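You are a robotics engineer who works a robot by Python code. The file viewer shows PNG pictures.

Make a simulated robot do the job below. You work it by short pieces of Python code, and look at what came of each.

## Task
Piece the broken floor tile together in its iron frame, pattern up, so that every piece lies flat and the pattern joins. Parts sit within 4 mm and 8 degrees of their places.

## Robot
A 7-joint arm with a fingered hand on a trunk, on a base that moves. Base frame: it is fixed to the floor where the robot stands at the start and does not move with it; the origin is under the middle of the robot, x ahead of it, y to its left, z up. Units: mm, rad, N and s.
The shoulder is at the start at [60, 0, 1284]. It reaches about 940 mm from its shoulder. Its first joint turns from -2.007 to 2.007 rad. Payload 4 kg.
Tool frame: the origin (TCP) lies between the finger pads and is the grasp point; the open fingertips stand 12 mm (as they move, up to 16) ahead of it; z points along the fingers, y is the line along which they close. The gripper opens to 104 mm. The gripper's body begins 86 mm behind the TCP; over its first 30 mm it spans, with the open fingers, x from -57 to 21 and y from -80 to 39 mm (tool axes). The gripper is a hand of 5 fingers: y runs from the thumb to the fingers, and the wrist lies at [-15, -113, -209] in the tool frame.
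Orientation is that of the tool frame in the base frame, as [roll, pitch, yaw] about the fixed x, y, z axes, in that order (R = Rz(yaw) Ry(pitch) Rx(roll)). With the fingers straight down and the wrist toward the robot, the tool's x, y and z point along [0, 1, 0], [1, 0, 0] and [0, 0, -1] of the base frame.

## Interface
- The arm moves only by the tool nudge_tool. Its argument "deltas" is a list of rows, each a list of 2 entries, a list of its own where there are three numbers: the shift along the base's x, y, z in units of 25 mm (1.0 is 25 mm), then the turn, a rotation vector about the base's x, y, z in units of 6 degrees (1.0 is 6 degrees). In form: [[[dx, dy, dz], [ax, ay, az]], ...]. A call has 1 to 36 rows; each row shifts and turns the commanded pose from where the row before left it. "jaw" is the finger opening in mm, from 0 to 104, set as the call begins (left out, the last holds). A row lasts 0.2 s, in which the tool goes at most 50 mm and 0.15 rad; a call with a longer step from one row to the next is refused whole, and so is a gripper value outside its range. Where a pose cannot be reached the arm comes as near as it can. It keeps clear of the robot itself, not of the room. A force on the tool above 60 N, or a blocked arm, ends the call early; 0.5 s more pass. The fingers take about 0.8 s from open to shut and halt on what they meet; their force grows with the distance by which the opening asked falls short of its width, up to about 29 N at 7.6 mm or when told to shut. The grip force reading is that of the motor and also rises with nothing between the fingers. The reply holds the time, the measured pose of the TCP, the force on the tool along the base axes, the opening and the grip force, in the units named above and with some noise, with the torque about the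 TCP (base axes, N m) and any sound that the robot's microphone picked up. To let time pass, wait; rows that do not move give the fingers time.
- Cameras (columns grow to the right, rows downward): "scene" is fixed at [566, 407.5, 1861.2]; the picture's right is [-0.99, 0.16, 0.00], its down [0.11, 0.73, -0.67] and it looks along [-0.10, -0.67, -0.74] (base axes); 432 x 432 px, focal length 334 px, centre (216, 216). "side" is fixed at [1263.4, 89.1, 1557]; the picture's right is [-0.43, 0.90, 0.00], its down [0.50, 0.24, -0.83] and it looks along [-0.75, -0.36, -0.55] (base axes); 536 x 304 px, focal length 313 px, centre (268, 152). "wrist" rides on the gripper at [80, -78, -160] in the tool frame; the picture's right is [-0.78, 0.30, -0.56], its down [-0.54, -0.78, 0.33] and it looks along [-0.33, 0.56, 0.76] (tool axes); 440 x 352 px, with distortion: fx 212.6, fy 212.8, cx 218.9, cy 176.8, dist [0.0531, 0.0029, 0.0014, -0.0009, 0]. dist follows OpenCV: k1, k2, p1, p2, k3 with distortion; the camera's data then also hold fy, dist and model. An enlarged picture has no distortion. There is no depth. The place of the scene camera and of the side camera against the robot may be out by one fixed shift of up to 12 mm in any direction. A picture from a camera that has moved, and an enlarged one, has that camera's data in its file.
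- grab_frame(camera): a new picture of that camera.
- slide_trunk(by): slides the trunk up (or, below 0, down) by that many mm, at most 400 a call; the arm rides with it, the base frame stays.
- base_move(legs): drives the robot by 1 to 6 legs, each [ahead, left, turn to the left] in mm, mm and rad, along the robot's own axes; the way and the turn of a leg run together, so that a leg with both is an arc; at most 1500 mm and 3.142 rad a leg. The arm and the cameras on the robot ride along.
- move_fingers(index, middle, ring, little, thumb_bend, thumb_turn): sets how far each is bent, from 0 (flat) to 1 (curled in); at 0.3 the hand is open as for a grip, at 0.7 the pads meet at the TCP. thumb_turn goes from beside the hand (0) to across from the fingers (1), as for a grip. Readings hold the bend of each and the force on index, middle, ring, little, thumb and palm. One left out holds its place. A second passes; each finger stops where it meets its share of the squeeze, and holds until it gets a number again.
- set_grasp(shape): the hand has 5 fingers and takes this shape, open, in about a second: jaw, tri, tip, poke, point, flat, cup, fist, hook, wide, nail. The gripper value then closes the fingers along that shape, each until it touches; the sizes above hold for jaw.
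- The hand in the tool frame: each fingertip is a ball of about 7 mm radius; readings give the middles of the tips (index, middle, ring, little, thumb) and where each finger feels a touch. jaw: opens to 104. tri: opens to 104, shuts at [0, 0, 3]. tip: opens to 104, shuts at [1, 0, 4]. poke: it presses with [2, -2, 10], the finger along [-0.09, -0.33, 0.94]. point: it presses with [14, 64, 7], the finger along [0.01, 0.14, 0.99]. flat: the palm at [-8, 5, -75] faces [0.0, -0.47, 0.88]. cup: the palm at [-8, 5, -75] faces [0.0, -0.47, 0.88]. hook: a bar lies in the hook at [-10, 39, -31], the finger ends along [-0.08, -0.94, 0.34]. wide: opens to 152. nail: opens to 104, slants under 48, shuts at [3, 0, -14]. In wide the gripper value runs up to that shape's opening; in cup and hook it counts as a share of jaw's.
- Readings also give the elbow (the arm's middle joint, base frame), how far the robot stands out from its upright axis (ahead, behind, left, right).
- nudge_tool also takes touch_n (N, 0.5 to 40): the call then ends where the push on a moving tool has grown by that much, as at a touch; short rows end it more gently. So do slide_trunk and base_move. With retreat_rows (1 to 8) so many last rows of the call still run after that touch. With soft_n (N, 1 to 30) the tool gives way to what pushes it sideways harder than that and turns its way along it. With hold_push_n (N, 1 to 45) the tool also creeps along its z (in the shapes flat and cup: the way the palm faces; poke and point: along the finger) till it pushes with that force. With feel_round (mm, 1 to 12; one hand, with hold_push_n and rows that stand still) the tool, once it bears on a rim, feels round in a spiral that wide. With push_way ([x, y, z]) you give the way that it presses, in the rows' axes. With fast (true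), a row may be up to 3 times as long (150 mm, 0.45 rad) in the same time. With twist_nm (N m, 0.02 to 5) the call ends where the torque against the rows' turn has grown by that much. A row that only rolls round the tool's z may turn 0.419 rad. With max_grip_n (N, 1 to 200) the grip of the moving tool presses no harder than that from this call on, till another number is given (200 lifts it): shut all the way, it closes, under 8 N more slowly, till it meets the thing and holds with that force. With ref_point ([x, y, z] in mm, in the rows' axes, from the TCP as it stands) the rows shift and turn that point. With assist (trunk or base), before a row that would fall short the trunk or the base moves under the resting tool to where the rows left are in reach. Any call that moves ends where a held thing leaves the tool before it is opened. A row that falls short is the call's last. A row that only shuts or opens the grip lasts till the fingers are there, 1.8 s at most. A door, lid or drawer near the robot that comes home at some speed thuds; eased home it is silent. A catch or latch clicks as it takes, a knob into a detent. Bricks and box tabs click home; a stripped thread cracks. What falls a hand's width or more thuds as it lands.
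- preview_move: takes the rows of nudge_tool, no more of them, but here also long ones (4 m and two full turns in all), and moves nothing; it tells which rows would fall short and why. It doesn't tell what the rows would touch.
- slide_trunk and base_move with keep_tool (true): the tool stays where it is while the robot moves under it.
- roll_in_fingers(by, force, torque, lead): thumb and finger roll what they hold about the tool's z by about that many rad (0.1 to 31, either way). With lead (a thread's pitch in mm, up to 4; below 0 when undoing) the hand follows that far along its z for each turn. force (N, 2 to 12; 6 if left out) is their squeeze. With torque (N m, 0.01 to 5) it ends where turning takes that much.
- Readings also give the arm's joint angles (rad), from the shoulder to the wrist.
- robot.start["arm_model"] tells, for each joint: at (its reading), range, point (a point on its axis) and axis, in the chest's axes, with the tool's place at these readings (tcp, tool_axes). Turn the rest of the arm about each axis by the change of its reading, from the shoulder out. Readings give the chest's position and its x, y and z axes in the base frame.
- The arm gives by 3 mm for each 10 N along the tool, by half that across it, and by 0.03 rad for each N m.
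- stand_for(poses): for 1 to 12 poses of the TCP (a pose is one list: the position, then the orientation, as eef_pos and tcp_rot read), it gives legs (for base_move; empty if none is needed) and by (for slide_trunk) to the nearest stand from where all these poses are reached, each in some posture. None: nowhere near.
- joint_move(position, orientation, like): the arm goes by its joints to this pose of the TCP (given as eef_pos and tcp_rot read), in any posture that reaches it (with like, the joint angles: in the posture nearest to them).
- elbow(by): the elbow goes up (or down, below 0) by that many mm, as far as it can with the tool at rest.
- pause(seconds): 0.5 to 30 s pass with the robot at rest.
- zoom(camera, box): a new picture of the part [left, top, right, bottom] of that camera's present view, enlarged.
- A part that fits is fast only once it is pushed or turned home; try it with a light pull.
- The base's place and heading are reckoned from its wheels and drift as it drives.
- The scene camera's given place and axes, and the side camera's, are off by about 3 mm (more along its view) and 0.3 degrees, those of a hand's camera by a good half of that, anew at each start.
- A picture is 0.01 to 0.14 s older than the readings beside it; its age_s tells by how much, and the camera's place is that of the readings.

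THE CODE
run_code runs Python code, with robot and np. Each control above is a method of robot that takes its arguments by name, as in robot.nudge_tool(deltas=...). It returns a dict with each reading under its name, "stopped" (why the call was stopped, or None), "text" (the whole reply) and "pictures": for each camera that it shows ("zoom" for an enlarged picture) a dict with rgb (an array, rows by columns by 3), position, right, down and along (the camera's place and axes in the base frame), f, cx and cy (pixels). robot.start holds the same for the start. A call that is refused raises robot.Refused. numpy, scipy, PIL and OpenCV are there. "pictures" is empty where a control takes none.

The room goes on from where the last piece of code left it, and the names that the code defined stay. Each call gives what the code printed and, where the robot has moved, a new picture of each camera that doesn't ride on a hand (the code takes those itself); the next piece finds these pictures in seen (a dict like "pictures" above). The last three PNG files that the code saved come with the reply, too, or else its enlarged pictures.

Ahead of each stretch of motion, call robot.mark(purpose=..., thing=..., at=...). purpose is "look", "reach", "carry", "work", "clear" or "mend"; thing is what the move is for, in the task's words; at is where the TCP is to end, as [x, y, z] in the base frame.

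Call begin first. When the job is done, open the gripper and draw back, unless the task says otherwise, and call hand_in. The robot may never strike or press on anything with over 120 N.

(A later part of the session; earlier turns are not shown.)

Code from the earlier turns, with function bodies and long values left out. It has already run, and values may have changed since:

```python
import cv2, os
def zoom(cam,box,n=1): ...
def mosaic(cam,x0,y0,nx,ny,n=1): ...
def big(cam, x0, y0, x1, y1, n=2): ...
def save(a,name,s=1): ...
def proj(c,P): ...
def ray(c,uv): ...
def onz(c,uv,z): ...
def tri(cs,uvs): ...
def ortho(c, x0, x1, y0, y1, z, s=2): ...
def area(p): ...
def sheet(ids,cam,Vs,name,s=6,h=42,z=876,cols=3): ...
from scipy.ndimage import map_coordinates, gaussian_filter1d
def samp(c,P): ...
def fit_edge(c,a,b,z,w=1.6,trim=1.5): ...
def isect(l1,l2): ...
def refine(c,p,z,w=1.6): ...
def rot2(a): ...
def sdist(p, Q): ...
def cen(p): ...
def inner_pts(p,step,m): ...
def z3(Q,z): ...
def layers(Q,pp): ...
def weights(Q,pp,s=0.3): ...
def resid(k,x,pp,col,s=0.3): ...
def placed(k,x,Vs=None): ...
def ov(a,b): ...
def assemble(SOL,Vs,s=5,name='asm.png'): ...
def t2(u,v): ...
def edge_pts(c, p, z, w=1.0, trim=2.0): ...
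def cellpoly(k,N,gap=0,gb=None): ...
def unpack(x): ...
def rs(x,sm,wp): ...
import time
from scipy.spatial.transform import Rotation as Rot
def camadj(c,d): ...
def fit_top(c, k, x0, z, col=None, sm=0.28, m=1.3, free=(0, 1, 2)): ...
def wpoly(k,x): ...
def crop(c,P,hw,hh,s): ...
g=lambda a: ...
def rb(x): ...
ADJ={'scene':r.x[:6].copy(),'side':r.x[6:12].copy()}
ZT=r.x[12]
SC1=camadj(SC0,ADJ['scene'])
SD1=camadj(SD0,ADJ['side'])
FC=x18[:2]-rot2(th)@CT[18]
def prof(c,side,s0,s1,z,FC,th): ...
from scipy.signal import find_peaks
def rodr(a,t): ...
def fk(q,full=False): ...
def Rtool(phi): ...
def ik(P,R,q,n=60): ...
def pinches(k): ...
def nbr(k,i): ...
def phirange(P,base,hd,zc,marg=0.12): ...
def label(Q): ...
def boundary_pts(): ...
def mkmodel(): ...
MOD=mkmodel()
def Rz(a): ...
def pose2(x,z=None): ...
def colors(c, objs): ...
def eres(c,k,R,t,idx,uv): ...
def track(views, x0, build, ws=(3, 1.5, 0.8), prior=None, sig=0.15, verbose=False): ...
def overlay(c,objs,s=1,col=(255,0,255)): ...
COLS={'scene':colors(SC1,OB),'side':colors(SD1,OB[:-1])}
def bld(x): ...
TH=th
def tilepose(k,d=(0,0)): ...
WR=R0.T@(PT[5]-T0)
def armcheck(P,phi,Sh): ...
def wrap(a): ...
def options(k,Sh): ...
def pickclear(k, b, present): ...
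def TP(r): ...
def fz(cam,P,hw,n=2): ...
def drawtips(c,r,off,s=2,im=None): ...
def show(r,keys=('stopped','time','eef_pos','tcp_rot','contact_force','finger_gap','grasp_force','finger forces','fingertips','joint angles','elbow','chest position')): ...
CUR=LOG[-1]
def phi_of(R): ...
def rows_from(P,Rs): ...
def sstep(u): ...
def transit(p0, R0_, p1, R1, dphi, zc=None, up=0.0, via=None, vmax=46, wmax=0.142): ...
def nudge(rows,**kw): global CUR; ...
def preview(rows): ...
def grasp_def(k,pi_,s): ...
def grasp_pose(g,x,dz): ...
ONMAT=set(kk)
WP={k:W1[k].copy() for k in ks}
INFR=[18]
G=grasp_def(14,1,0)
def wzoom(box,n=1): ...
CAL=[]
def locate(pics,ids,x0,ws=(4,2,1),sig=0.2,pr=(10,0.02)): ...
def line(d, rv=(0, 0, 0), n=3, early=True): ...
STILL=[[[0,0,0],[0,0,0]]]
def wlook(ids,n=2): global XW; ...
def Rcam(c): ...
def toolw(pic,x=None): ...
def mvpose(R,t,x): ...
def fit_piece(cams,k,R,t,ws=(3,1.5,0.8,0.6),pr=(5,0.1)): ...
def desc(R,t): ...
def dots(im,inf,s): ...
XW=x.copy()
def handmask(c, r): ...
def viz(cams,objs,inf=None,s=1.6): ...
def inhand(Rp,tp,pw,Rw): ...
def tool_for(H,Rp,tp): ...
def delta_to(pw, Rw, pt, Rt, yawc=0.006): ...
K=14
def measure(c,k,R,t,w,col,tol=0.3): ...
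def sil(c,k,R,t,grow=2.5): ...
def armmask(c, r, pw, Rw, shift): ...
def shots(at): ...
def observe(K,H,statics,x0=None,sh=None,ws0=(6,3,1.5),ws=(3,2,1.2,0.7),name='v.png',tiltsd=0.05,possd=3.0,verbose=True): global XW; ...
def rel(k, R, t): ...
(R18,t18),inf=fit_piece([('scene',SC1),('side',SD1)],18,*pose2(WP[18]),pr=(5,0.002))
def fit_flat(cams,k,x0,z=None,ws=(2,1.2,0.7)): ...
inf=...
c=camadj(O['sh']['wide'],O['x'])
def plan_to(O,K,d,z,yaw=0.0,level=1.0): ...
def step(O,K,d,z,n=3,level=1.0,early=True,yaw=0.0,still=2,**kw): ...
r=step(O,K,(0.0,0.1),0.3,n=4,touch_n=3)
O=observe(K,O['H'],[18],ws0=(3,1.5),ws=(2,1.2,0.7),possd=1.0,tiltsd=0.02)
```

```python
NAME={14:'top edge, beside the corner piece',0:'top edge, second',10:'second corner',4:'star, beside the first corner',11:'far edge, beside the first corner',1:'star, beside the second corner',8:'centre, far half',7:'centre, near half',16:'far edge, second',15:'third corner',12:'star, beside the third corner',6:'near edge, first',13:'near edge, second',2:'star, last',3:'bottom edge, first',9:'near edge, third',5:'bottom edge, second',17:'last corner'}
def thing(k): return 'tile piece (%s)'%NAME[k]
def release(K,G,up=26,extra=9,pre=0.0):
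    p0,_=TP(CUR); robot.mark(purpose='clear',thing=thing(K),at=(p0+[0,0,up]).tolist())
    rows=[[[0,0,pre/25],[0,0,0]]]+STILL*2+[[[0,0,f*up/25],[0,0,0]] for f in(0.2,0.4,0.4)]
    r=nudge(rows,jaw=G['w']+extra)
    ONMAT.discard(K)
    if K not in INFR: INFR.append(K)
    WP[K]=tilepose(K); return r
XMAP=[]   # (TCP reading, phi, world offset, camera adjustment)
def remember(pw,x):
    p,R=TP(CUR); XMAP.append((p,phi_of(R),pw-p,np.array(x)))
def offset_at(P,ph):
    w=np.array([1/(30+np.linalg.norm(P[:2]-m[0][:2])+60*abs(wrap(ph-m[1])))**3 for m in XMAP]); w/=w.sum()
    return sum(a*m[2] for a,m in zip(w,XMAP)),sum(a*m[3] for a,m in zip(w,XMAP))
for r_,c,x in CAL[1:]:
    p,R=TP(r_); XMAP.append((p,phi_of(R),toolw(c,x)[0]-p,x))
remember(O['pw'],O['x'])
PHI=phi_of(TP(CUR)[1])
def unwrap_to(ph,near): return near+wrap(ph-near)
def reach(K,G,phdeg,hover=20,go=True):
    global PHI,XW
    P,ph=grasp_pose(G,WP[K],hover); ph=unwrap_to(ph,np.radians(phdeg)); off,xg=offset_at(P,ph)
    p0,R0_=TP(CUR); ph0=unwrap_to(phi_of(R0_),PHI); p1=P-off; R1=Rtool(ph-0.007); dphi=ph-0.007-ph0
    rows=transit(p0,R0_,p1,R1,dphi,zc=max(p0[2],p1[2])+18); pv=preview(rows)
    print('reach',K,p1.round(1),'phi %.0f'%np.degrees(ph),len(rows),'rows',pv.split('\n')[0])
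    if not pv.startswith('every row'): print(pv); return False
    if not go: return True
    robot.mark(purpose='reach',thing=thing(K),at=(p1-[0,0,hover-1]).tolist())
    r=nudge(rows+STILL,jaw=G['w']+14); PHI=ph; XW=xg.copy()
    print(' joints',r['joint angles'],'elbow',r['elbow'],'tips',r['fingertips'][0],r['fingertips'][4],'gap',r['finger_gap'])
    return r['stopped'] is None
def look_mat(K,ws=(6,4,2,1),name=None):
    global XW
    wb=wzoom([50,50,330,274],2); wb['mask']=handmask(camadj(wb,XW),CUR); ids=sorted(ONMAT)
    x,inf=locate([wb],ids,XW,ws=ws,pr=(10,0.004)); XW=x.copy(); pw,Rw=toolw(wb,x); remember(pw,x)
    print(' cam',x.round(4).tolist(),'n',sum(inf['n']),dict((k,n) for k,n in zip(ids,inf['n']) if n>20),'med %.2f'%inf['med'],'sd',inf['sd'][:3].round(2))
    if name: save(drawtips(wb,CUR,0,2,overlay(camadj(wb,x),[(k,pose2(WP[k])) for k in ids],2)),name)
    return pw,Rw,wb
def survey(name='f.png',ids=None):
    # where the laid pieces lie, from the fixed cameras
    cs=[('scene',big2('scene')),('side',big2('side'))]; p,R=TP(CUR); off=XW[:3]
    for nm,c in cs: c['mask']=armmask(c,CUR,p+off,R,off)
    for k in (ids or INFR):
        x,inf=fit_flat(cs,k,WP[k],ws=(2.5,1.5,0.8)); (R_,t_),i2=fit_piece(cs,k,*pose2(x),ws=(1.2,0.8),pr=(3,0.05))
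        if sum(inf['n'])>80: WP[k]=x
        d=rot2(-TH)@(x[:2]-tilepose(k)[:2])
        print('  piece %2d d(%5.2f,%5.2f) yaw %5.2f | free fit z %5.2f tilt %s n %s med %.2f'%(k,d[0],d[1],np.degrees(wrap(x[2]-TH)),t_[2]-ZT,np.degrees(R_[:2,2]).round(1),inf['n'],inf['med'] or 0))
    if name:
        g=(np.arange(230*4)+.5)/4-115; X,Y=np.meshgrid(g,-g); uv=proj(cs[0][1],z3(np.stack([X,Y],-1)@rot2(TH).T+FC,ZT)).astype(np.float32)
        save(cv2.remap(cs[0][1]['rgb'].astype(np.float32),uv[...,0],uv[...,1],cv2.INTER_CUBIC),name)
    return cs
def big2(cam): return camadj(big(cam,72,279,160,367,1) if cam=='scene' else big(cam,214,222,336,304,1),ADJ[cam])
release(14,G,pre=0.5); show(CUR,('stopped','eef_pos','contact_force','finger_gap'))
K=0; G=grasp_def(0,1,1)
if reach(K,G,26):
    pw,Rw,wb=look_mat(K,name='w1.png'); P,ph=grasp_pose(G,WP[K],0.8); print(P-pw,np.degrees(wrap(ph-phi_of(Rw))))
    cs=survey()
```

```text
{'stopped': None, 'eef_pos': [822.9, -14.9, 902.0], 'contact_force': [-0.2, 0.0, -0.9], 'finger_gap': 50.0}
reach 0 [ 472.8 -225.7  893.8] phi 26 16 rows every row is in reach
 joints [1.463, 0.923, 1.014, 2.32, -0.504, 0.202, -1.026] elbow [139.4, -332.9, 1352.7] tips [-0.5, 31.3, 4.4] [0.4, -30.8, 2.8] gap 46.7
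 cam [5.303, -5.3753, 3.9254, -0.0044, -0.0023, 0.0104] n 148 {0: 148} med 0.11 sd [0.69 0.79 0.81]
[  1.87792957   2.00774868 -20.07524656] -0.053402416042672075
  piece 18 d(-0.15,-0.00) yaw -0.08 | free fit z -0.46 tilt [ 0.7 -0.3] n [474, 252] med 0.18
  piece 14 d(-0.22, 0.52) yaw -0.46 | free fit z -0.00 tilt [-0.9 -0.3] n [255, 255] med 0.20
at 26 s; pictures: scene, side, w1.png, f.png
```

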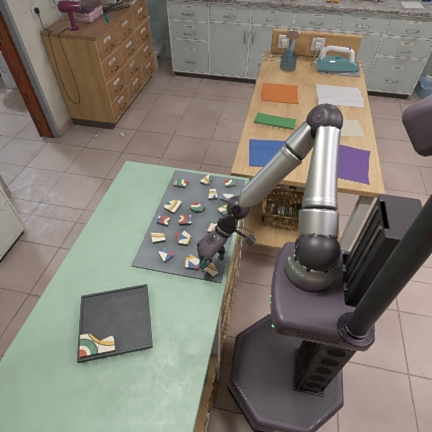

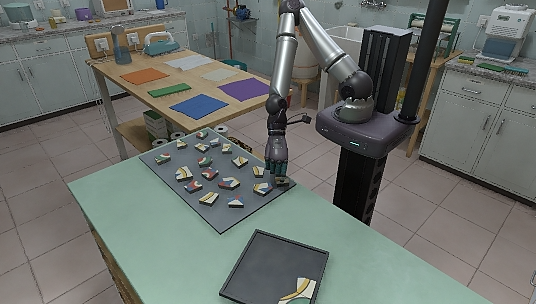

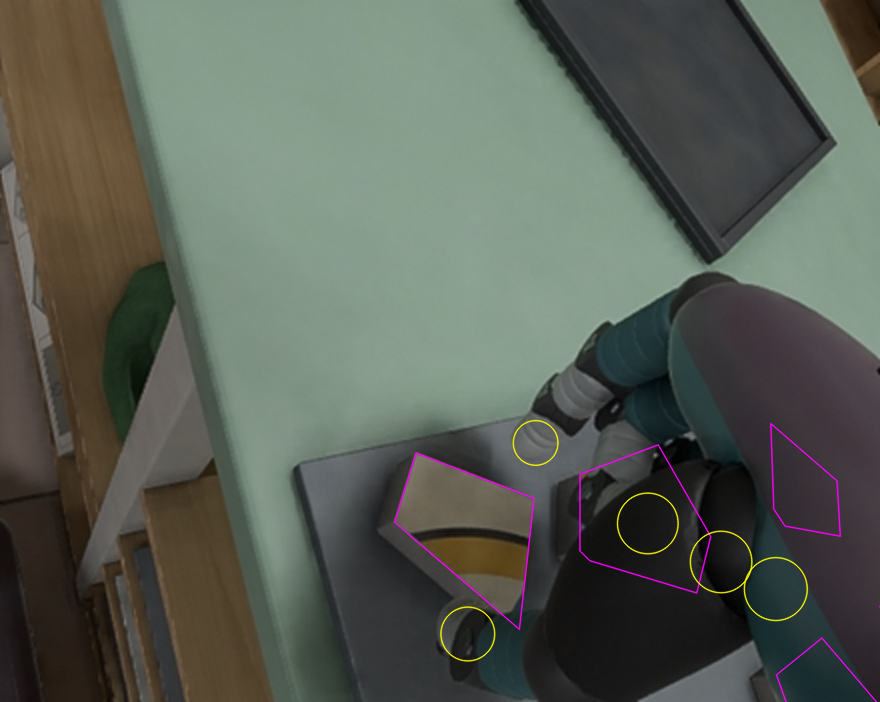

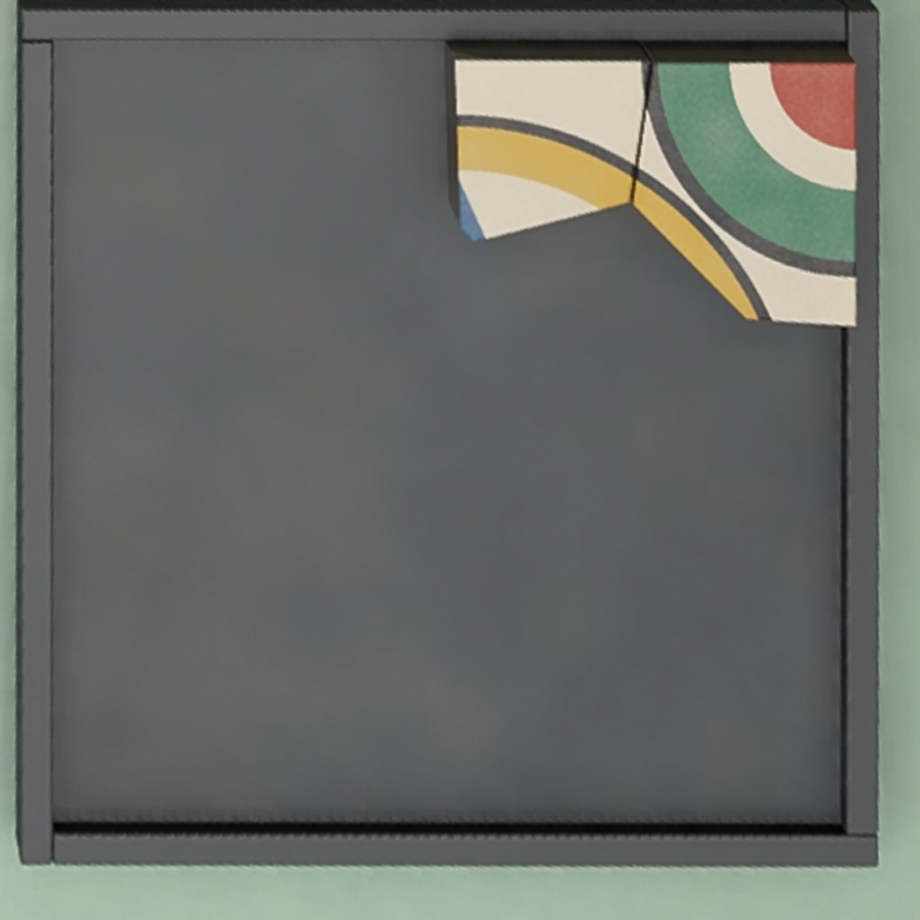

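```python
ZOFF=4.0
def look_mat(K,ws=(6,4,2,1),name=None):
    global XW
    wb=wzoom([50,50,330,274],2); wb['mask']=handmask(camadj(wb,XW),CUR); wb['held']=K; ids=sorted(ONMAT); x0=XW.copy()
    def b(x):
        c=camadj(wb,x); return [(0,c,k,*pose2(WP[k])) for k in ids]
    x,inf=track([COLS['wrist']],x0,b,ws=ws,sig=0.2,prior=lambda x:np.r_[(x[:2]-x0[:2])/8,(x[2]-ZOFF)/0.8,(x[3:]-x0[3:])/0.004])
    XW=x.copy(); pw,Rw=toolw(wb,x); remember(pw,x)
    print(' cam',x.round(4).tolist(),dict((k,n) for k,n in zip(ids,inf['n']) if n>20),'med %.2f'%inf['med'],'sd',inf['sd'][:3].round(2))
    if name: save(drawtips(wb,CUR,0,2,overlay(camadj(wb,x),[(k,pose2(WP[k])) for k in ids],2)),name)
    return pw,Rw,wb
def grab(K,G,pw,Rw,dz=0.8,grip=8):
    P,ph=grasp_pose(G,WP[K],dz); A=Rz(-0.007)
    def err(pw,Rw): return P-pw,Rot.from_matrix(Rtool(ph)@Rw.T).as_rotvec()
    d,rv=err(pw,Rw); r=nudge(line(A@d,rv,3)+STILL)
    if r['stopped']: return None
    pw,Rw,wb=look_mat(K,ws=(3,2,1)); d,rv=err(pw,Rw); e=Rw.T@d; print(' left over (tool axes)',e.round(2),np.degrees(rv).round(2))
    if abs(e[0])>1.8 or abs(e[1])>2.5 or abs(e[2])>1.2:
        r=nudge(line(A@d,rv,1)+STILL); pw,Rw,wb=look_mat(K,ws=(3,2,1)); d,rv=err(pw,Rw); print(' left over',(Rw.T@d).round(2))
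    r=nudge(STILL,jaw=0,max_grip_n=grip); print(' gap',r['finger_gap'],'of %.1f'%G['w'],r['finger forces'],r['fingertips'][0],r['fingertips'][4],r.get('mean force'))
    wh=camadj(wzoom([125,150,295,286],2),XW); wh['mask']=handmask(wh,CUR); wh['held']=K; pw,Rw=toolw(wh); cams=[('wrist',wh)]
    for nm,hw in(('scene',36),('side',45)):
        c=fz(nm,P,hw); c['mask']=armmask(c,CUR,pw,Rw,XW[:3]); c['held']=K; cams.append((nm,c))
    R0p,t0p=pose2(WP[K])
    def b(x): return [(i,c,K,*mvpose(R0p,t0p,x)) for i,(nm,c) in enumerate(cams)]
    x,inf=track([COLS[nm] for nm,c in cams],np.zeros(6),b,ws=(3,2,1.2,0.7),prior=lambda x:x/[4,4,0.4,0.01,0.01,0.1])
    Rp,tp=mvpose(R0p,t0p,x); H=inhand(Rp,tp,pw,Rw); print(' piece moved',x[:3].round(2),np.degrees(x[3:]).round(1),inf['n'],'med %.2f'%inf['med'],'in hand',H[1].round(2))
    return dict(R=Rp,t=tp,pw=pw,Rw=Rw,H=H,ok=(abs(r['finger_gap']-G['w']+3.5)<5 and min(r['finger forces'][0],r['finger forces'][4])>4))
def carry(K,O,phdeg,d=(-3,-3),z=24,via=None):
    global PHI,XW
    Rt,tt=pose2(tilepose(K,d),ZT+z); pt,Rtt=tool_for(O['H'],Rt,tt); ph=unwrap_to(phi_of(Rtt),np.radians(phdeg)); off,xg=offset_at(pt,ph)
    p0,R0_=TP(CUR); A=Rz(-0.007); p1=pt-off; R1=A@Rtt@O['Rw'].T@A.T@R0_; ph0=unwrap_to(phi_of(R0_),PHI); dphi=unwrap_to(phi_of(R1),ph)-ph0
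    rows=transit(p0,R0_,p1,R1,dphi,zc=p0[2]+52,up=1,via=via); pv=preview(rows)
    print('carry',K,p1.round(1),'phi %.0f'%np.degrees(ph),len(rows),'rows',pv.split('\n')[0])
    if not pv.startswith('every row'): print(pv); return False
    robot.mark(purpose='carry',thing=thing(K),at=(p1+[-d[0],-d[1],-z+2]).tolist())
    r=nudge(rows+STILL); PHI=ph; XW=xg.copy(); ONMAT.discard(K)
    print(' joints',r['joint angles'],'elbow',r['elbow'],'gap',r['finger_gap'],r['finger forces'])
    return r['stopped'] is None
O=grab(K,G,pw,Rw)
if O and O['ok'] and carry(K,O,82,d=(-3,-1.5)):
    O=observe(K,O['H'],INFR,ws0=(7,5,3,1.5),ws=(6,4,3,2,1.2,0.7)); print(rel(K,O['R'],O['t']))
```

```text
cam [5.4198, -5.975, 4.0437, -0.0049, -0.0032, 0.0125] {0: 111} med 0.06 sd [0.66 0.75 0.59]
 left over (tool axes) [-1.02 -1.06  0.46] [-0.18  0.28 -0.26]
 gap 27.9 of 32.6 [6.9, 0.0, 0.1, 0.0, 6.9, 0.1] [0.7, 19.8, 3.4] [-0.3, -22.4, 3.4] [-0.03, 0.27, 0.3]
 piece moved [ 0.67 -0.87  0.42] [-0.1 -0.4  0.7] [85, 134, 69] med 0.13 in hand [-2.04 -1.52  0.57]
carry 0 [772.5 -14.6 897.5] phi 82 11 rows every row is in reach
 joints [0.3, 1.318, 1.105, 1.288, -0.527, 0.916, -1.258] elbow [477.0, -276.2, 1233.0] gap 27.1 [7.3, 0.0, 0.0, 0.0, 7.3, 0.0]
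 cam [5.2109, -4.5012, 4.517, -0.0005, -0.0017, 0.0093] n [69, 60, 41, 2, 0] med 0.06 sd [0.09 0.09 0.17] [0.48 0.38 0.2 ]
 in hand [-2.05 -1.59  0.75] turned [-0.7  1.   1.3]
d(-4.64, -0.65) z 23.15 yaw -1.37 tilt [ 1.  -0.3]
at 32 s; pictures: scene, side, v.png
```

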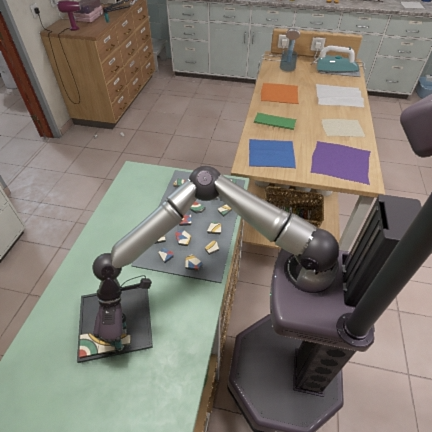

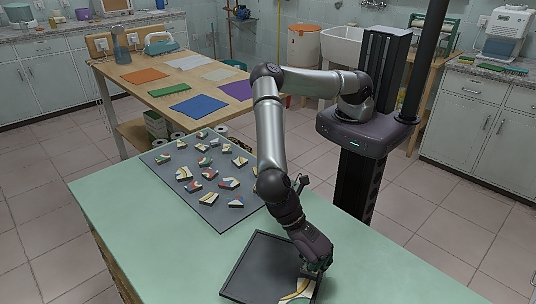

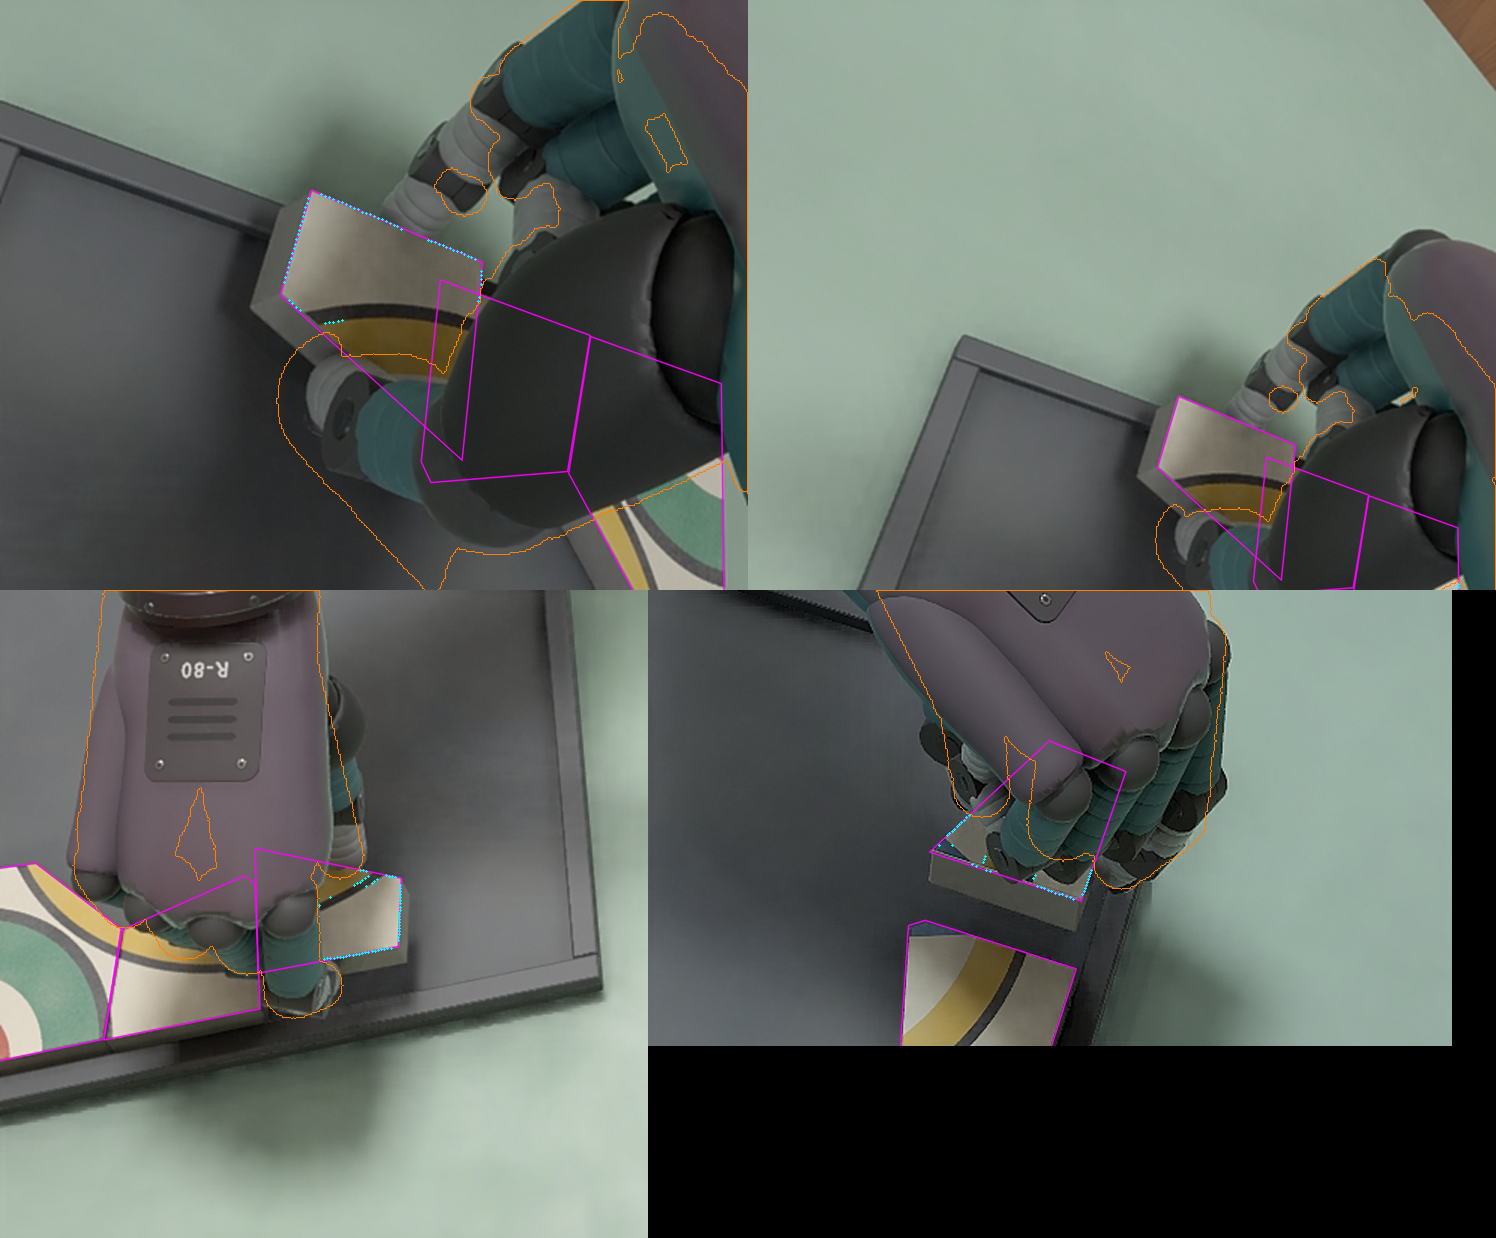

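```python
def measure(c,k,R,t,w,col,tol=0.3):
    P,n,a,b=MOD[k]; Pw=P@R.T+t; nw=n@R.T; H,W=c['rgb'].shape[:2]
    uv=proj(c,Pw); ok=(uv[:,0]>4)&(uv[:,0]<W-5)&(uv[:,1]>4)&(uv[:,1]<H-5)&((Pw-c['position'])@c['along']>30)
    ij=np.clip(np.round(uv).astype(int),0,[W-1,H-1])
    if 'mask' in c: ok&=~c['mask'][ij[:,1],ij[:,0]]
    if 'hmask' in c and k!=c['held']: ok&=~c['hmask'][ij[:,1],ij[:,0]]
    idx=np.where(ok)[0]
    if len(idx)==0: return idx,np.zeros((0,2))
    st=0.1; e=11; ds=np.arange(-w-e*st,w+e*st+1e-6,st)
    I=samp(c,Pw[idx,None]+ds[None,:,None]*nw[idx,None]); Is=gaussian_filter1d(I,2.5,axis=1)
    out=b[idx]<0; A=Is[:,:-2*e]; B=Is[:,2*e:]; G=np.gradient(Is,axis=1)[:,e:-e]/st
    best=None
    for haze in(0,25,50):     # in shade the sheen goes and colours get deeper
        cc=(col-haze)*col[0].mean()/(col[0].mean()-haze); ca=cc[a[idx]]; cb=cc[b[idx]]; cb0=np.where(out[:,None],0,cb)
        s=np.clip(((A*ca[:,None]).sum(-1)+(B*cb0[:,None]).sum(-1))/((ca*ca).sum(-1)+(cb0*cb0).sum(-1))[:,None],0.36 if k==c.get('held') else 0.42,1.35)
        def mism(J,cc): return np.linalg.norm(J-s[...,None]*cc[:,None],axis=-1)/(np.maximum(np.linalg.norm(cc,axis=-1),190)[:,None]*s)
        ma=mism(A,ca); mb=np.where(out[:,None],0,mism(B,cb))
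        d=np.where(out[:,None,None],B-A,(cb-ca)[:,None]*s[...,None]); dn=np.linalg.norm(d,axis=-1)
        if haze==0: g=(G*d).sum(-1)/np.maximum(dn,1)
        con=np.linalg.norm(B-A,axis=-1)
        good=(ma<np.where(out,0.1,0.19)[:,None])&(mb<0.21)&(con>np.where(out[:,None],32*s,0.5*dn))
        best=good if best is None else best|good
    good=best&~(out[:,None]&(a[idx]==0)[:,None]&(B.sum(-1)>A.sum(-1)))
    j=np.where(good,g,-1).argmax(1); r=np.arange(len(idx)); j1=np.clip(j,1,g.shape[1]-2)
    g0,g1,g2=g[r,j1-1],g[r,j1],g[r,j1+1]
    ok=good[r,j]&(j==j1)&(g1>=g0)&(g1>=g2)&(g1>9)
    dd=ds[e:-e][j1]+st*0.5*(g0-g2)/np.minimum(g0-2*g1+g2,-1e-6)
    return idx[ok],proj(c,Pw[idx[ok]]+dd[ok,None]*nw[idx[ok]])
def wbig(x0=40,y0=50,x1=380,y1=352,s=2.5):
    F=212.6*s; ow,oh=int((x1-x0)*s),int((y1-y0)*s); cx=(218.9-x0)*s; cy=(176.8-y0)*s; bw,bh=185,148
    acc=np.zeros((oh,ow,3),np.float32); wt=np.zeros((oh,ow),np.float32)
    for by in np.linspace(y0,y1-bh,3):
        for bx in np.linspace(x0,x1-bw,2):
            p=wzoom([float(bx),float(by),float(bx+bw),float(by+bh)],1); q=F/p['f']
            M=np.array([[q,0,cx-q*p['cx']+0.5*q-0.5],[0,q,cy-q*p['cy']+0.5*q-0.5]])
            m=np.zeros(p['rgb'].shape[:2],np.float32); m[3:-3,3:-3]=1; m+=1e-3; mw=cv2.warpAffine(m,M,(ow,oh))
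            acc+=cv2.warpAffine(p['rgb'],M,(ow,oh),flags=cv2.INTER_CUBIC,borderMode=cv2.BORDER_REPLICATE)*mw[...,None]; wt+=mw
    return dict(position=p['position'],right=p['right'],down=p['down'],along=p['along'],f=F,cx=cx,cy=cy,rgb=acc/np.maximum(wt,1e-6)[...,None])
def shots(at): return dict(wide=wbig(),close=wzoom([135,160,285,280],2),scene=fz('scene',at,36),side=fz('side',at,45))
def armmask(c,r,pw,Rw,shift):
    m=np.zeros(c['rgb'].shape[:2],np.uint8); T=np.array(r['fingertips'],float)
    chain=[(T[0],T[0]+[0,12,-20],7.5,8.5),(T[0]+[0,12,-20],[4,42,-42],8.5,9.5),([4,42,-42],[10,25,-80],9.5,10),(T[4],T[4]+[0,-6,-30],8,9),(T[4]+[0,-6,-30],[-8,-42,-95],9,19),
           ([-8,25,-80],[-11,28,-40],10,10),([-26,22,-82],[-29,25,-44],10,10),([-44,18,-88],[-46,20,-56],9,9),([-11,28,-40],[-10,0,-36],9,8),([-10,0,-36],T[1],8,7),([-29,25,-44],[-27,0,-42],9,8),([-46,20,-56],[-42,2,-52],8,8),
           ([5,15,-92],[-8,-60,-140],16,26),([-16,15,-92],[-14,-60,-140],18,26),([-38,10,-95],[-20,-60,-140],17,26),([-15,-60,-140],WR,30,42),([80,-78,-160],[80,-85,-175],18,18)]
    pts=[(pw+Rw@(np.array(a)+(np.array(b)-np.array(a))*u),ra+(rb-ra)*u) for a,b,ra,rb in chain for u in np.linspace(0,1,12)]
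    Wp=pw+Rw@WR; E=np.array(r['elbow'])+shift; pts+=[(Wp+(E-Wp)*u,43) for u in np.linspace(0,1,30)]
    for X,rad in pts:
        uv=proj(c,X); cv2.circle(m,tuple(np.round(uv).astype(int).tolist()),int(rad*c['f']/((X-c['position'])@c['along'])),1,-1)
    return m>0
def observe(K,H,statics,x0=None,sh=None,ws0=(6,3,1.5),ws=(3,2,1.2,0.7),name='v.png',tiltsd=0.03,possd=1.5,verbose=True):
    global XW
    x0=XW.copy() if x0 is None else np.array(x0,float); statics=[k for k in statics if k!=K]
    if sh is None: sh=shots(TP(CUR)[0]+x0[:3])
    wide,close=dict(sh['wide']),dict(sh['close'])
    def held(x):
        pw,Rw=toolw(wide,x); return Rw@H[0],pw+Rw@H[1]
    for c in(wide,close):
        ca=camadj(c,x0); c['mask']=handmask(ca,CUR); c['hmask']=sil(ca,K,*held(x0),3); c['held']=K
    def b0(x):
        c=camadj(wide,x); return [(0,c,k,*pose2(WP[k])) for k in statics]
    xw,inf0=track([COLS['wrist']],x0,b0,ws=ws0,sig=0.2,prior=lambda x:np.r_[(x[:2]-x0[:2])/4,(x[2]-ZOFF)/1.0,(x[3:]-x0[3:])/0.003])
    if inf0['inl']<60: xw=x0.copy()
    Rp,tp=held(xw); pw,Rw=toolw(wide,xw); fx=[]
    for nm in('scene','side'):
        c=dict(sh[nm]); c['mask']=armmask(c,CUR,pw,Rw,xw[:3]); c['held']=K; fx.append((nm,c))
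    def b(x):
        a,cl=camadj(wide,x[:6]),camadj(close,x[:6]); P=mvpose(Rp,tp,x[6:])
        return [(0,cl,K,*P),(1,fx[0][1],K,*P),(2,fx[1][1],K,*P)]+[(0,a,k,*pose2(WP[k])) for k in statics]
    def prior(x):
        p_,R_=toolw(wide,x[:6]); Hn=inhand(*mvpose(Rp,tp,x[6:]),p_,R_); rv=Rot.from_matrix(Hn[0]@H[0].T).as_rotvec()
        return np.r_[(x[:2]-xw[:2])/4,(x[2]-ZOFF)/1.0,(x[3:6]-x0[3:6])/0.003,(Hn[1]-H[1])/possd,rv/[tiltsd/2,tiltsd,0.05]]
    x,inf=track([COLS['wrist'],COLS['scene'],COLS['side']],np.r_[xw,np.zeros(6)],b,ws=ws,prior=prior)
    XW=x[:6].copy(); Rp,tp=mvpose(Rp,tp,x[6:]); pw,Rw=toolw(wide,XW); Hn=inhand(Rp,tp,pw,Rw); remember(pw,XW)
    o=dict(R=Rp,t=tp,pw=pw,Rw=Rw,H=Hn,inf=inf,sh=sh,x=XW.copy())
    if verbose:
        print(' cam',XW.round(4).tolist(),'n',inf['n'][:3],sum(inf['n'][3:]),'med %.2f'%inf['med'],'sd',inf['sd'][6:9].round(2),np.degrees(inf['sd'][9:]).round(2))
        print(' in hand',Hn[1].round(2),'turned',np.degrees(Rot.from_matrix(Hn[0]@H[0].T).as_rotvec()).round(1)); print(' ==>',rel(K,Rp,tp))
    if name:
        objs=[(K,(Rp,tp))]+[(k,pose2(WP[k])) for k in statics]
        top=viz([('wrist',camadj(close,XW)),],objs[:1],dict(ms=inf['ms'][:1]),1.5); t2_=viz([('wrist',camadj(wide,XW))],objs,None,0.7)
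        for m in inf['ms'][3:]: dots(t2_,dict(ms=[m]),0.7)
        bot=viz(fx,objs,dict(ms=inf['ms'][1:3]),1.3); top=np.hstack([top[:525],t2_[:525]]); Wd_=max(top.shape[1],bot.shape[1])
        save(np.vstack([np.pad(a,((0,0),(0,Wd_-a.shape[1]),(0,0))) for a in(top,bot)]),name)
    return o
t0=time.time(); O=observe(K,O['H'],INFR,ws0=(4,3,1.5),ws=(3,2,1.2,0.7)); print(time.time()-t0)
```

```text
cam [5.2661, -4.997, 4.7534, 0.0006, -0.0001, 0.0088] n [142, 83, 45] 216 med 0.13 sd [0.08 0.08 0.14] [0.39 0.35 0.17]
 in hand [-2.16 -1.23  0.85] turned [ 0.9 -0.6 -0.1]
 ==> d(-4.65, -0.67) z 23.21 yaw -1.35 tilt [0.7 0.6]
10.2658109664917
at 32 s; pictures: v.png
```

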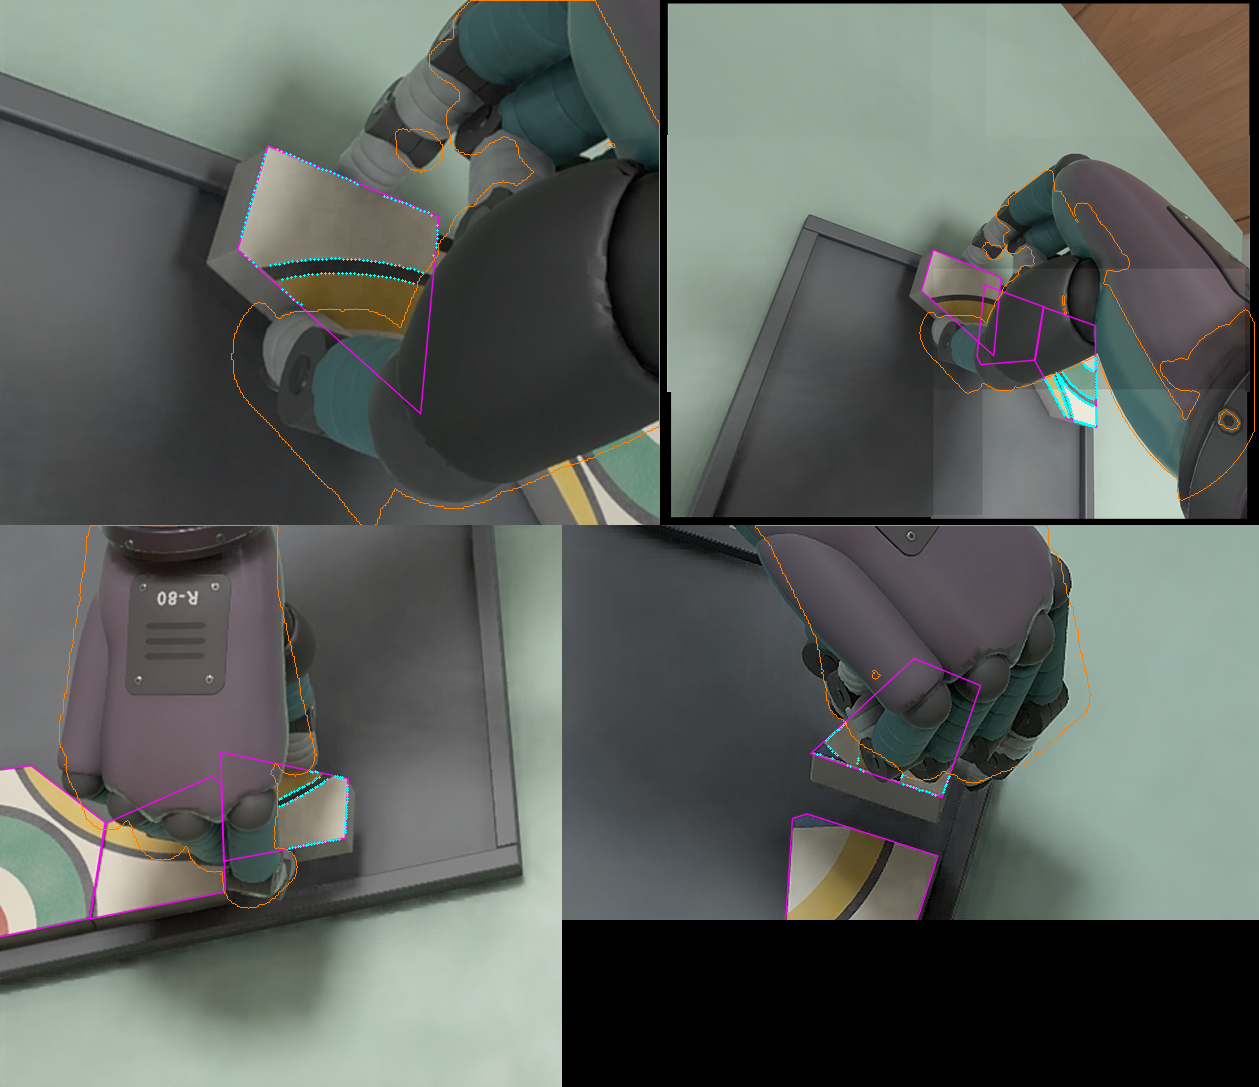

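```python
def obs2(O,**kw): return observe(K,O['H'],INFR,ws0=(3,1.5),ws=(2.5,1.5,0.8),possd=0.7,tiltsd=0.02,**kw)
r=step(O,K,(-2.0,-0.6),7,n=3,still=1); O=obs2(O,name=None)
r=step(O,K,(0.15,0.35),1.6,n=3,touch_n=4); O=obs2(O)
```

```text
cmd [  2.6    0.15 -16.21] [ 0.57 -0.7   1.35] read [  3.2   0.7 -16.6] F [-0.1, -0.4, 0.0] ff [7.1, 0.1, 0.0, 0.0, 7.1, 0.1] gap 27.2
 cam [4.1507, -4.7187, 5.2441, 0.001, -0.0006, 0.0076] n [145, 83, 49] 205 med 0.12 sd [0.07 0.08 0.13] [0.32 0.3  0.15]
 in hand [-2.06 -1.15  0.77] turned [ 0.1  0.1 -0.1]
 ==> d(-1.27, -1.93) z 7.23 yaw -0.12 tilt [0.2 0. ]
 cmd [ 1.3   2.34 -5.64] [ 0.02 -0.23  0.12] read [ 0.8  0.5 -3. ] F [-0.66, 0.17, 1.45] ff [10.0, 0.0, 0.0, 0.1, 7.6, 0.1] gap 26.9
 cam [4.363, -6.1517, 4.9269, 0.0004, -0.0017, 0.0061] n [144, 80, 44] 211 med 0.12 sd [0.08 0.08 0.13] [0.33 0.32 0.16]
 in hand [-2.26 -1.27  0.8 ] turned [-0.   0.1 -2. ]
 ==> d(-0.63, -0.24) z 2.53 yaw 1.82 tilt [ 0.4 -0. ]
at 34 s; pictures: scene, side, v.png
```

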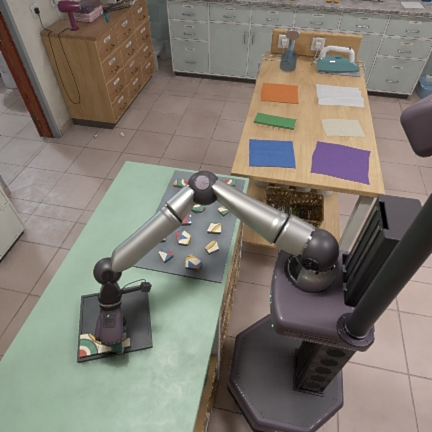

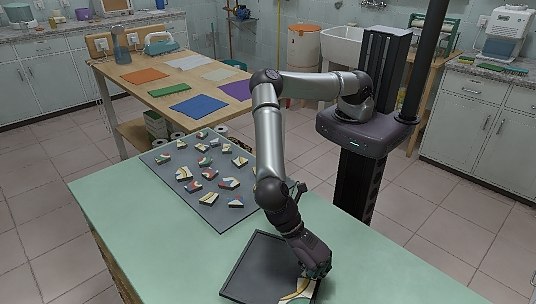

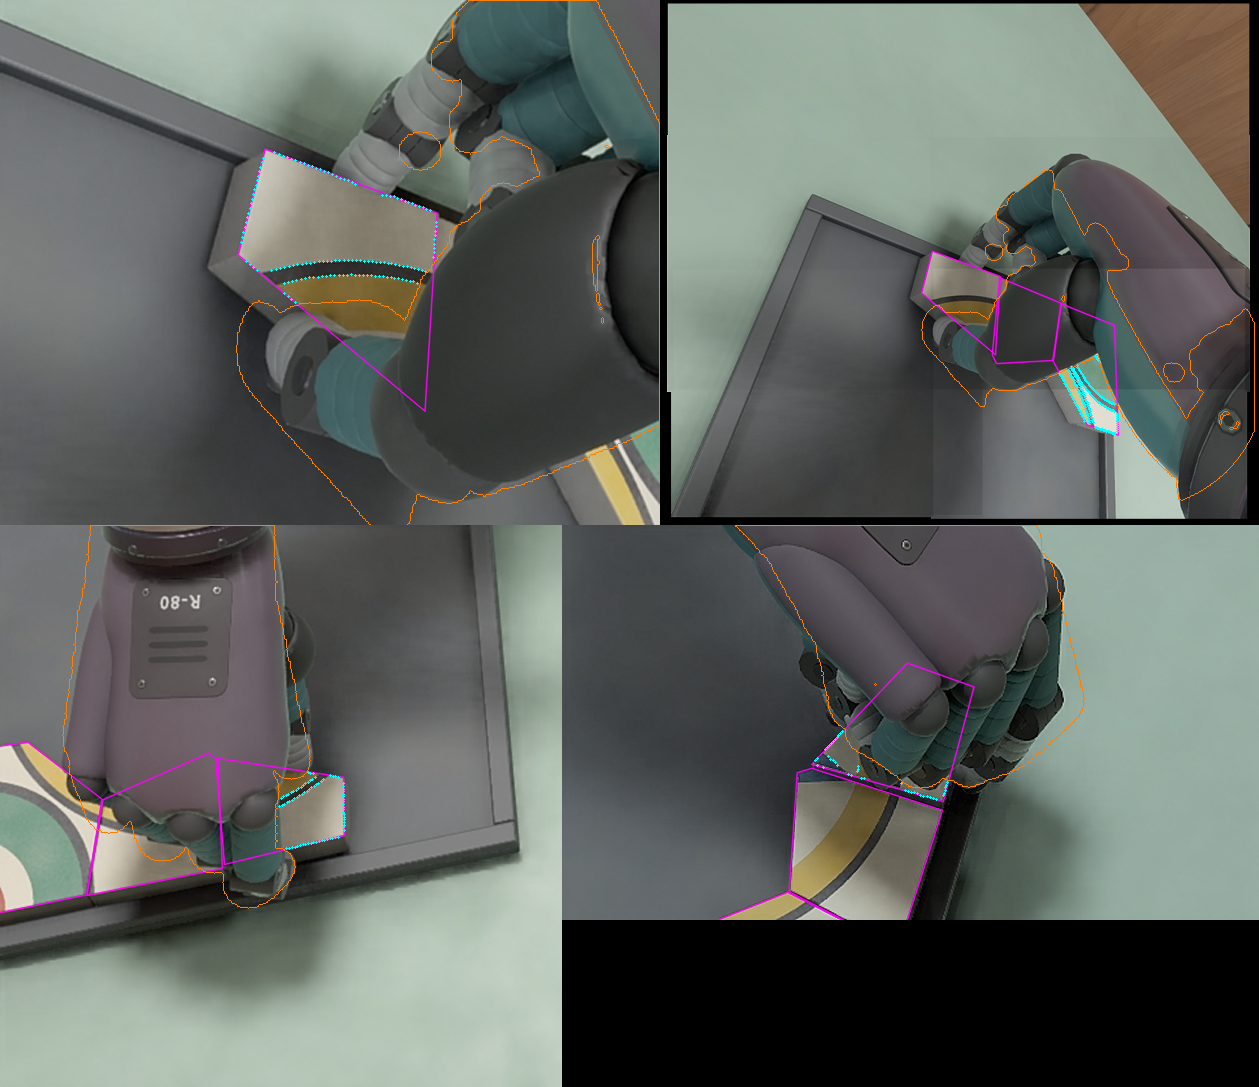

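```python
r=step(O,K,(0.0,0.3),3.8,n=2,yaw=np.radians(0.6),early=False); O=obs2(O)
pw,Rw=O['pw'],O['Rw']
save(np.hstack([drawtips(fz('scene',pw+Rw@[0,20,4],14),CUR,pw-TP(CUR)[0],1.6)[:600],np.pad(drawtips(fz('side',pw+Rw@[0,10,4],22),CUR,pw-TP(CUR)[0],1.6),((0,114),(0,0),(0,0)))]),'h1.png')
```

```text
cmd [0.64 0.62 1.25] [-0.03 -0.41 -1.22] read [-0.4  0.6 -0.1] F [0.06, -0.59, 0.6] ff [8.7, 0.0, 0.0, 0.0, 7.8, 0.1] gap 27.0
 cam [4.3553, -4.5175, 3.9848, 0.0006, -0.0006, 0.0066] n [146, 79, 48] 205 med 0.12 sd [0.07 0.08 0.12] [0.32 0.3  0.16]
 in hand [-2.19 -1.46  0.65] turned [-0.1  0.1 -0.2]
 ==> d(-0.56, 0.19) z 2.56 yaw 0.87 tilt [-0.2 -0. ]
at 35 s; pictures: scene, side, v.png, h1.png
```

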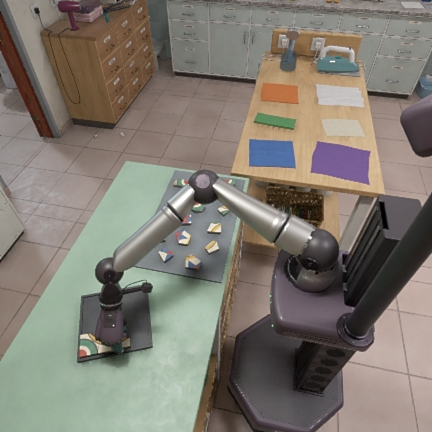

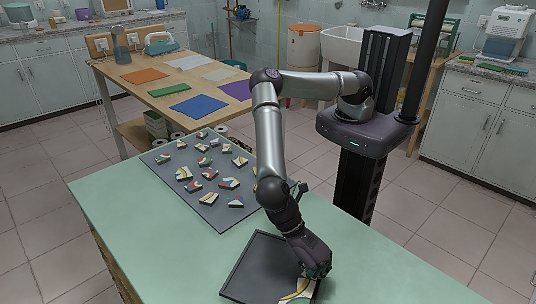

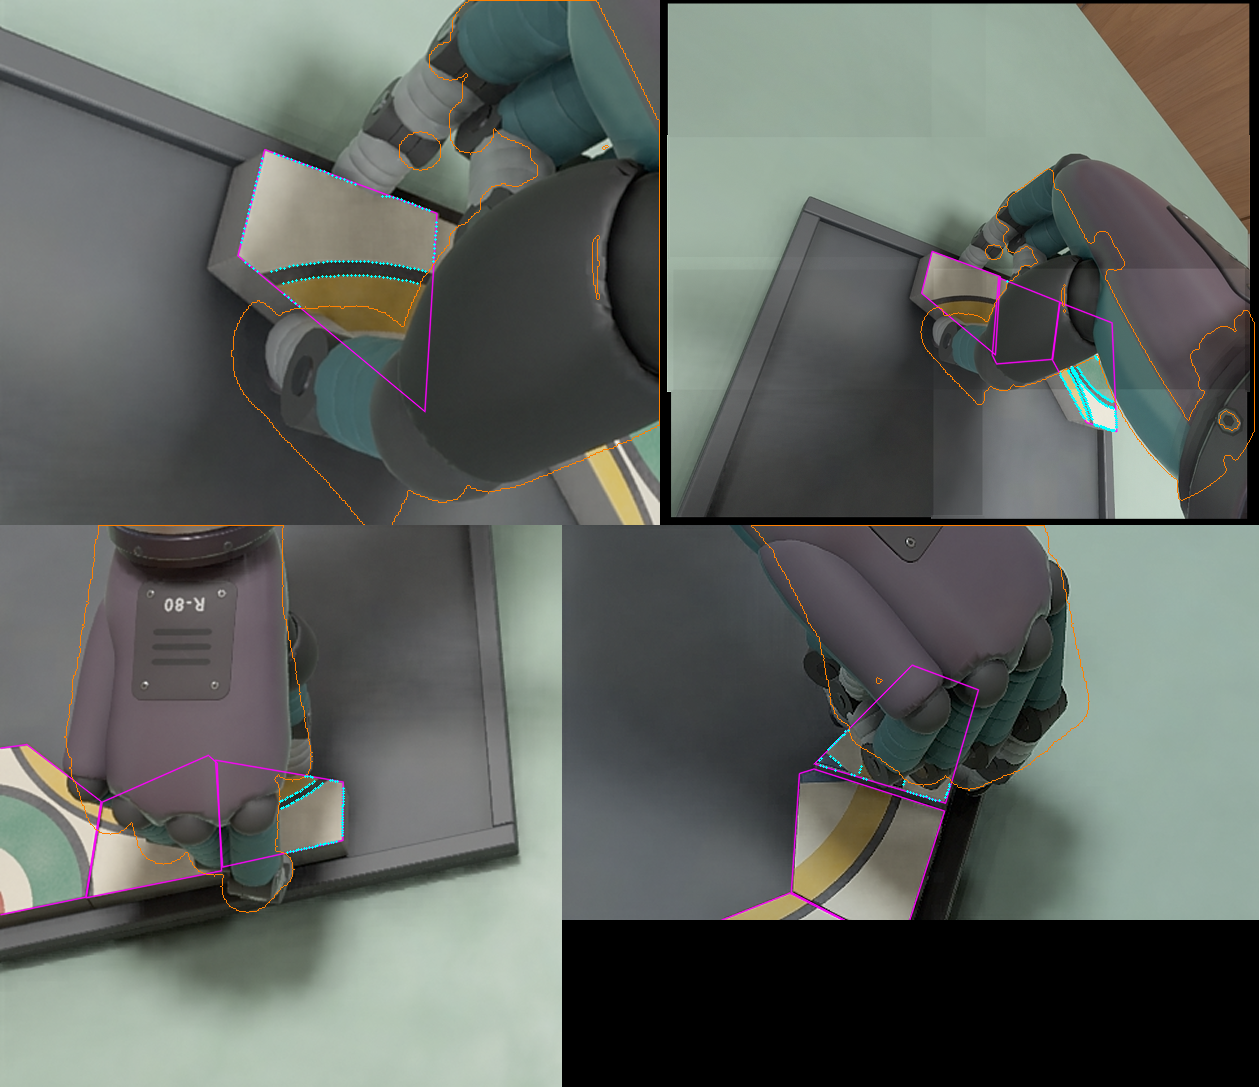

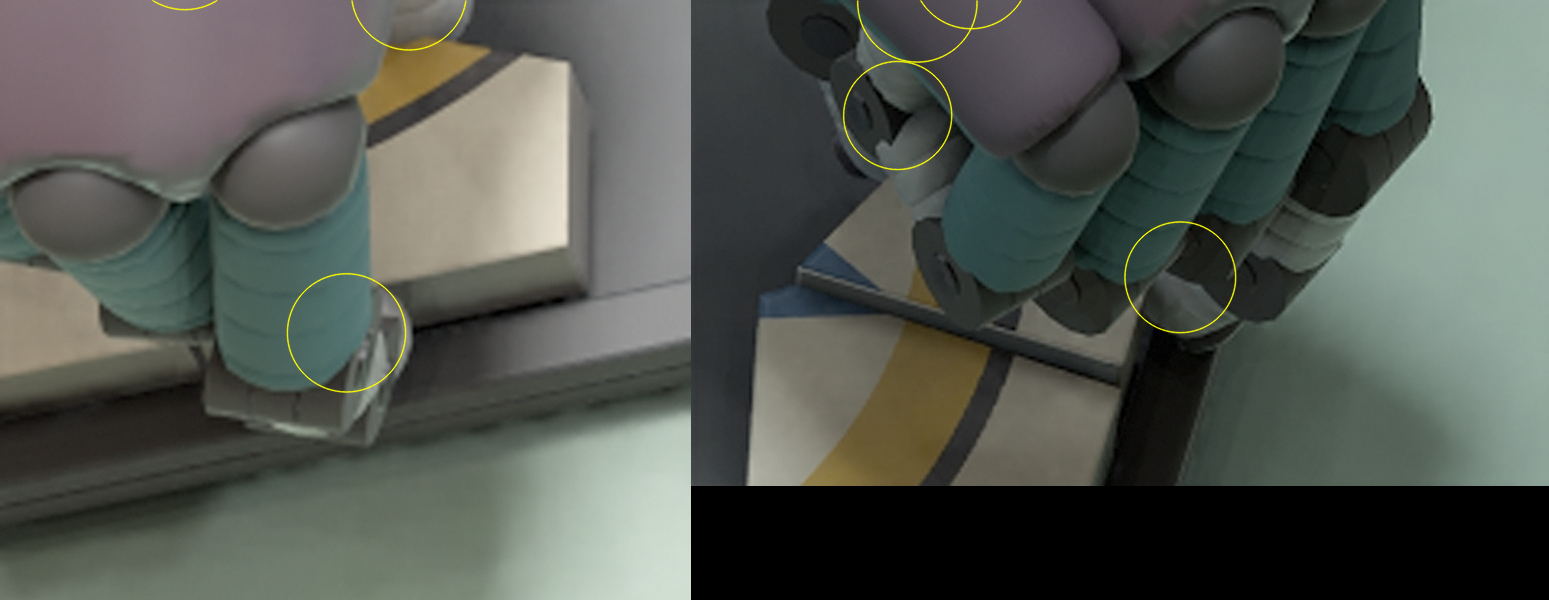

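```python
release(K,G,pre=0.8)
K=10; G=grasp_def(10,0,0)
if reach(K,G,45,hover=21):
    pw,Rw,wb=look_mat(K,name='w1.png'); P,ph=grasp_pose(G,WP[K],2.2); print(P-pw,np.degrees(wrap(ph-phi_of(Rw))))
    cs=survey()
```

```text
reach 10 [ 487.9 -531.3  895. ] phi 45 16 rows every row is in reach
 joints [1.328, 1.342, 1.056, 1.129, -0.436, 1.25, -1.723] elbow [164.7, -405.0, 1224.1] tips [0.3, 33.6, 3.6] [-0.1, -36.1, 2.7] gap 53.0
 cam [9.534, -3.9328, 3.2085, -0.0049, -0.0004, 0.0075] {2: 116, 4: 342, 5: 279, 6: 336, 7: 226, 9: 103, 10: 219} med 0.18 sd [0.11 0.13 0.11]
[ -0.82858167   0.58187468 -19.52184505] -0.2984303607521322
  piece 18 d(-0.15,-0.00) yaw -0.08 | free fit z -0.47 tilt [ 0.7 -0.3] n [473, 252] med 0.18
  piece 14 d(-0.74, 0.61) yaw -0.36 | free fit z -0.34 tilt [-0.4 -0.7] n [230, 226] med 0.17
  piece  0 d( 0.33,-0.65) yaw -0.49 | free fit z -0.20 tilt [-0.2 -1.1] n [203, 203] med 0.16
at 42 s; pictures: scene, side, w1.png, f.png
```

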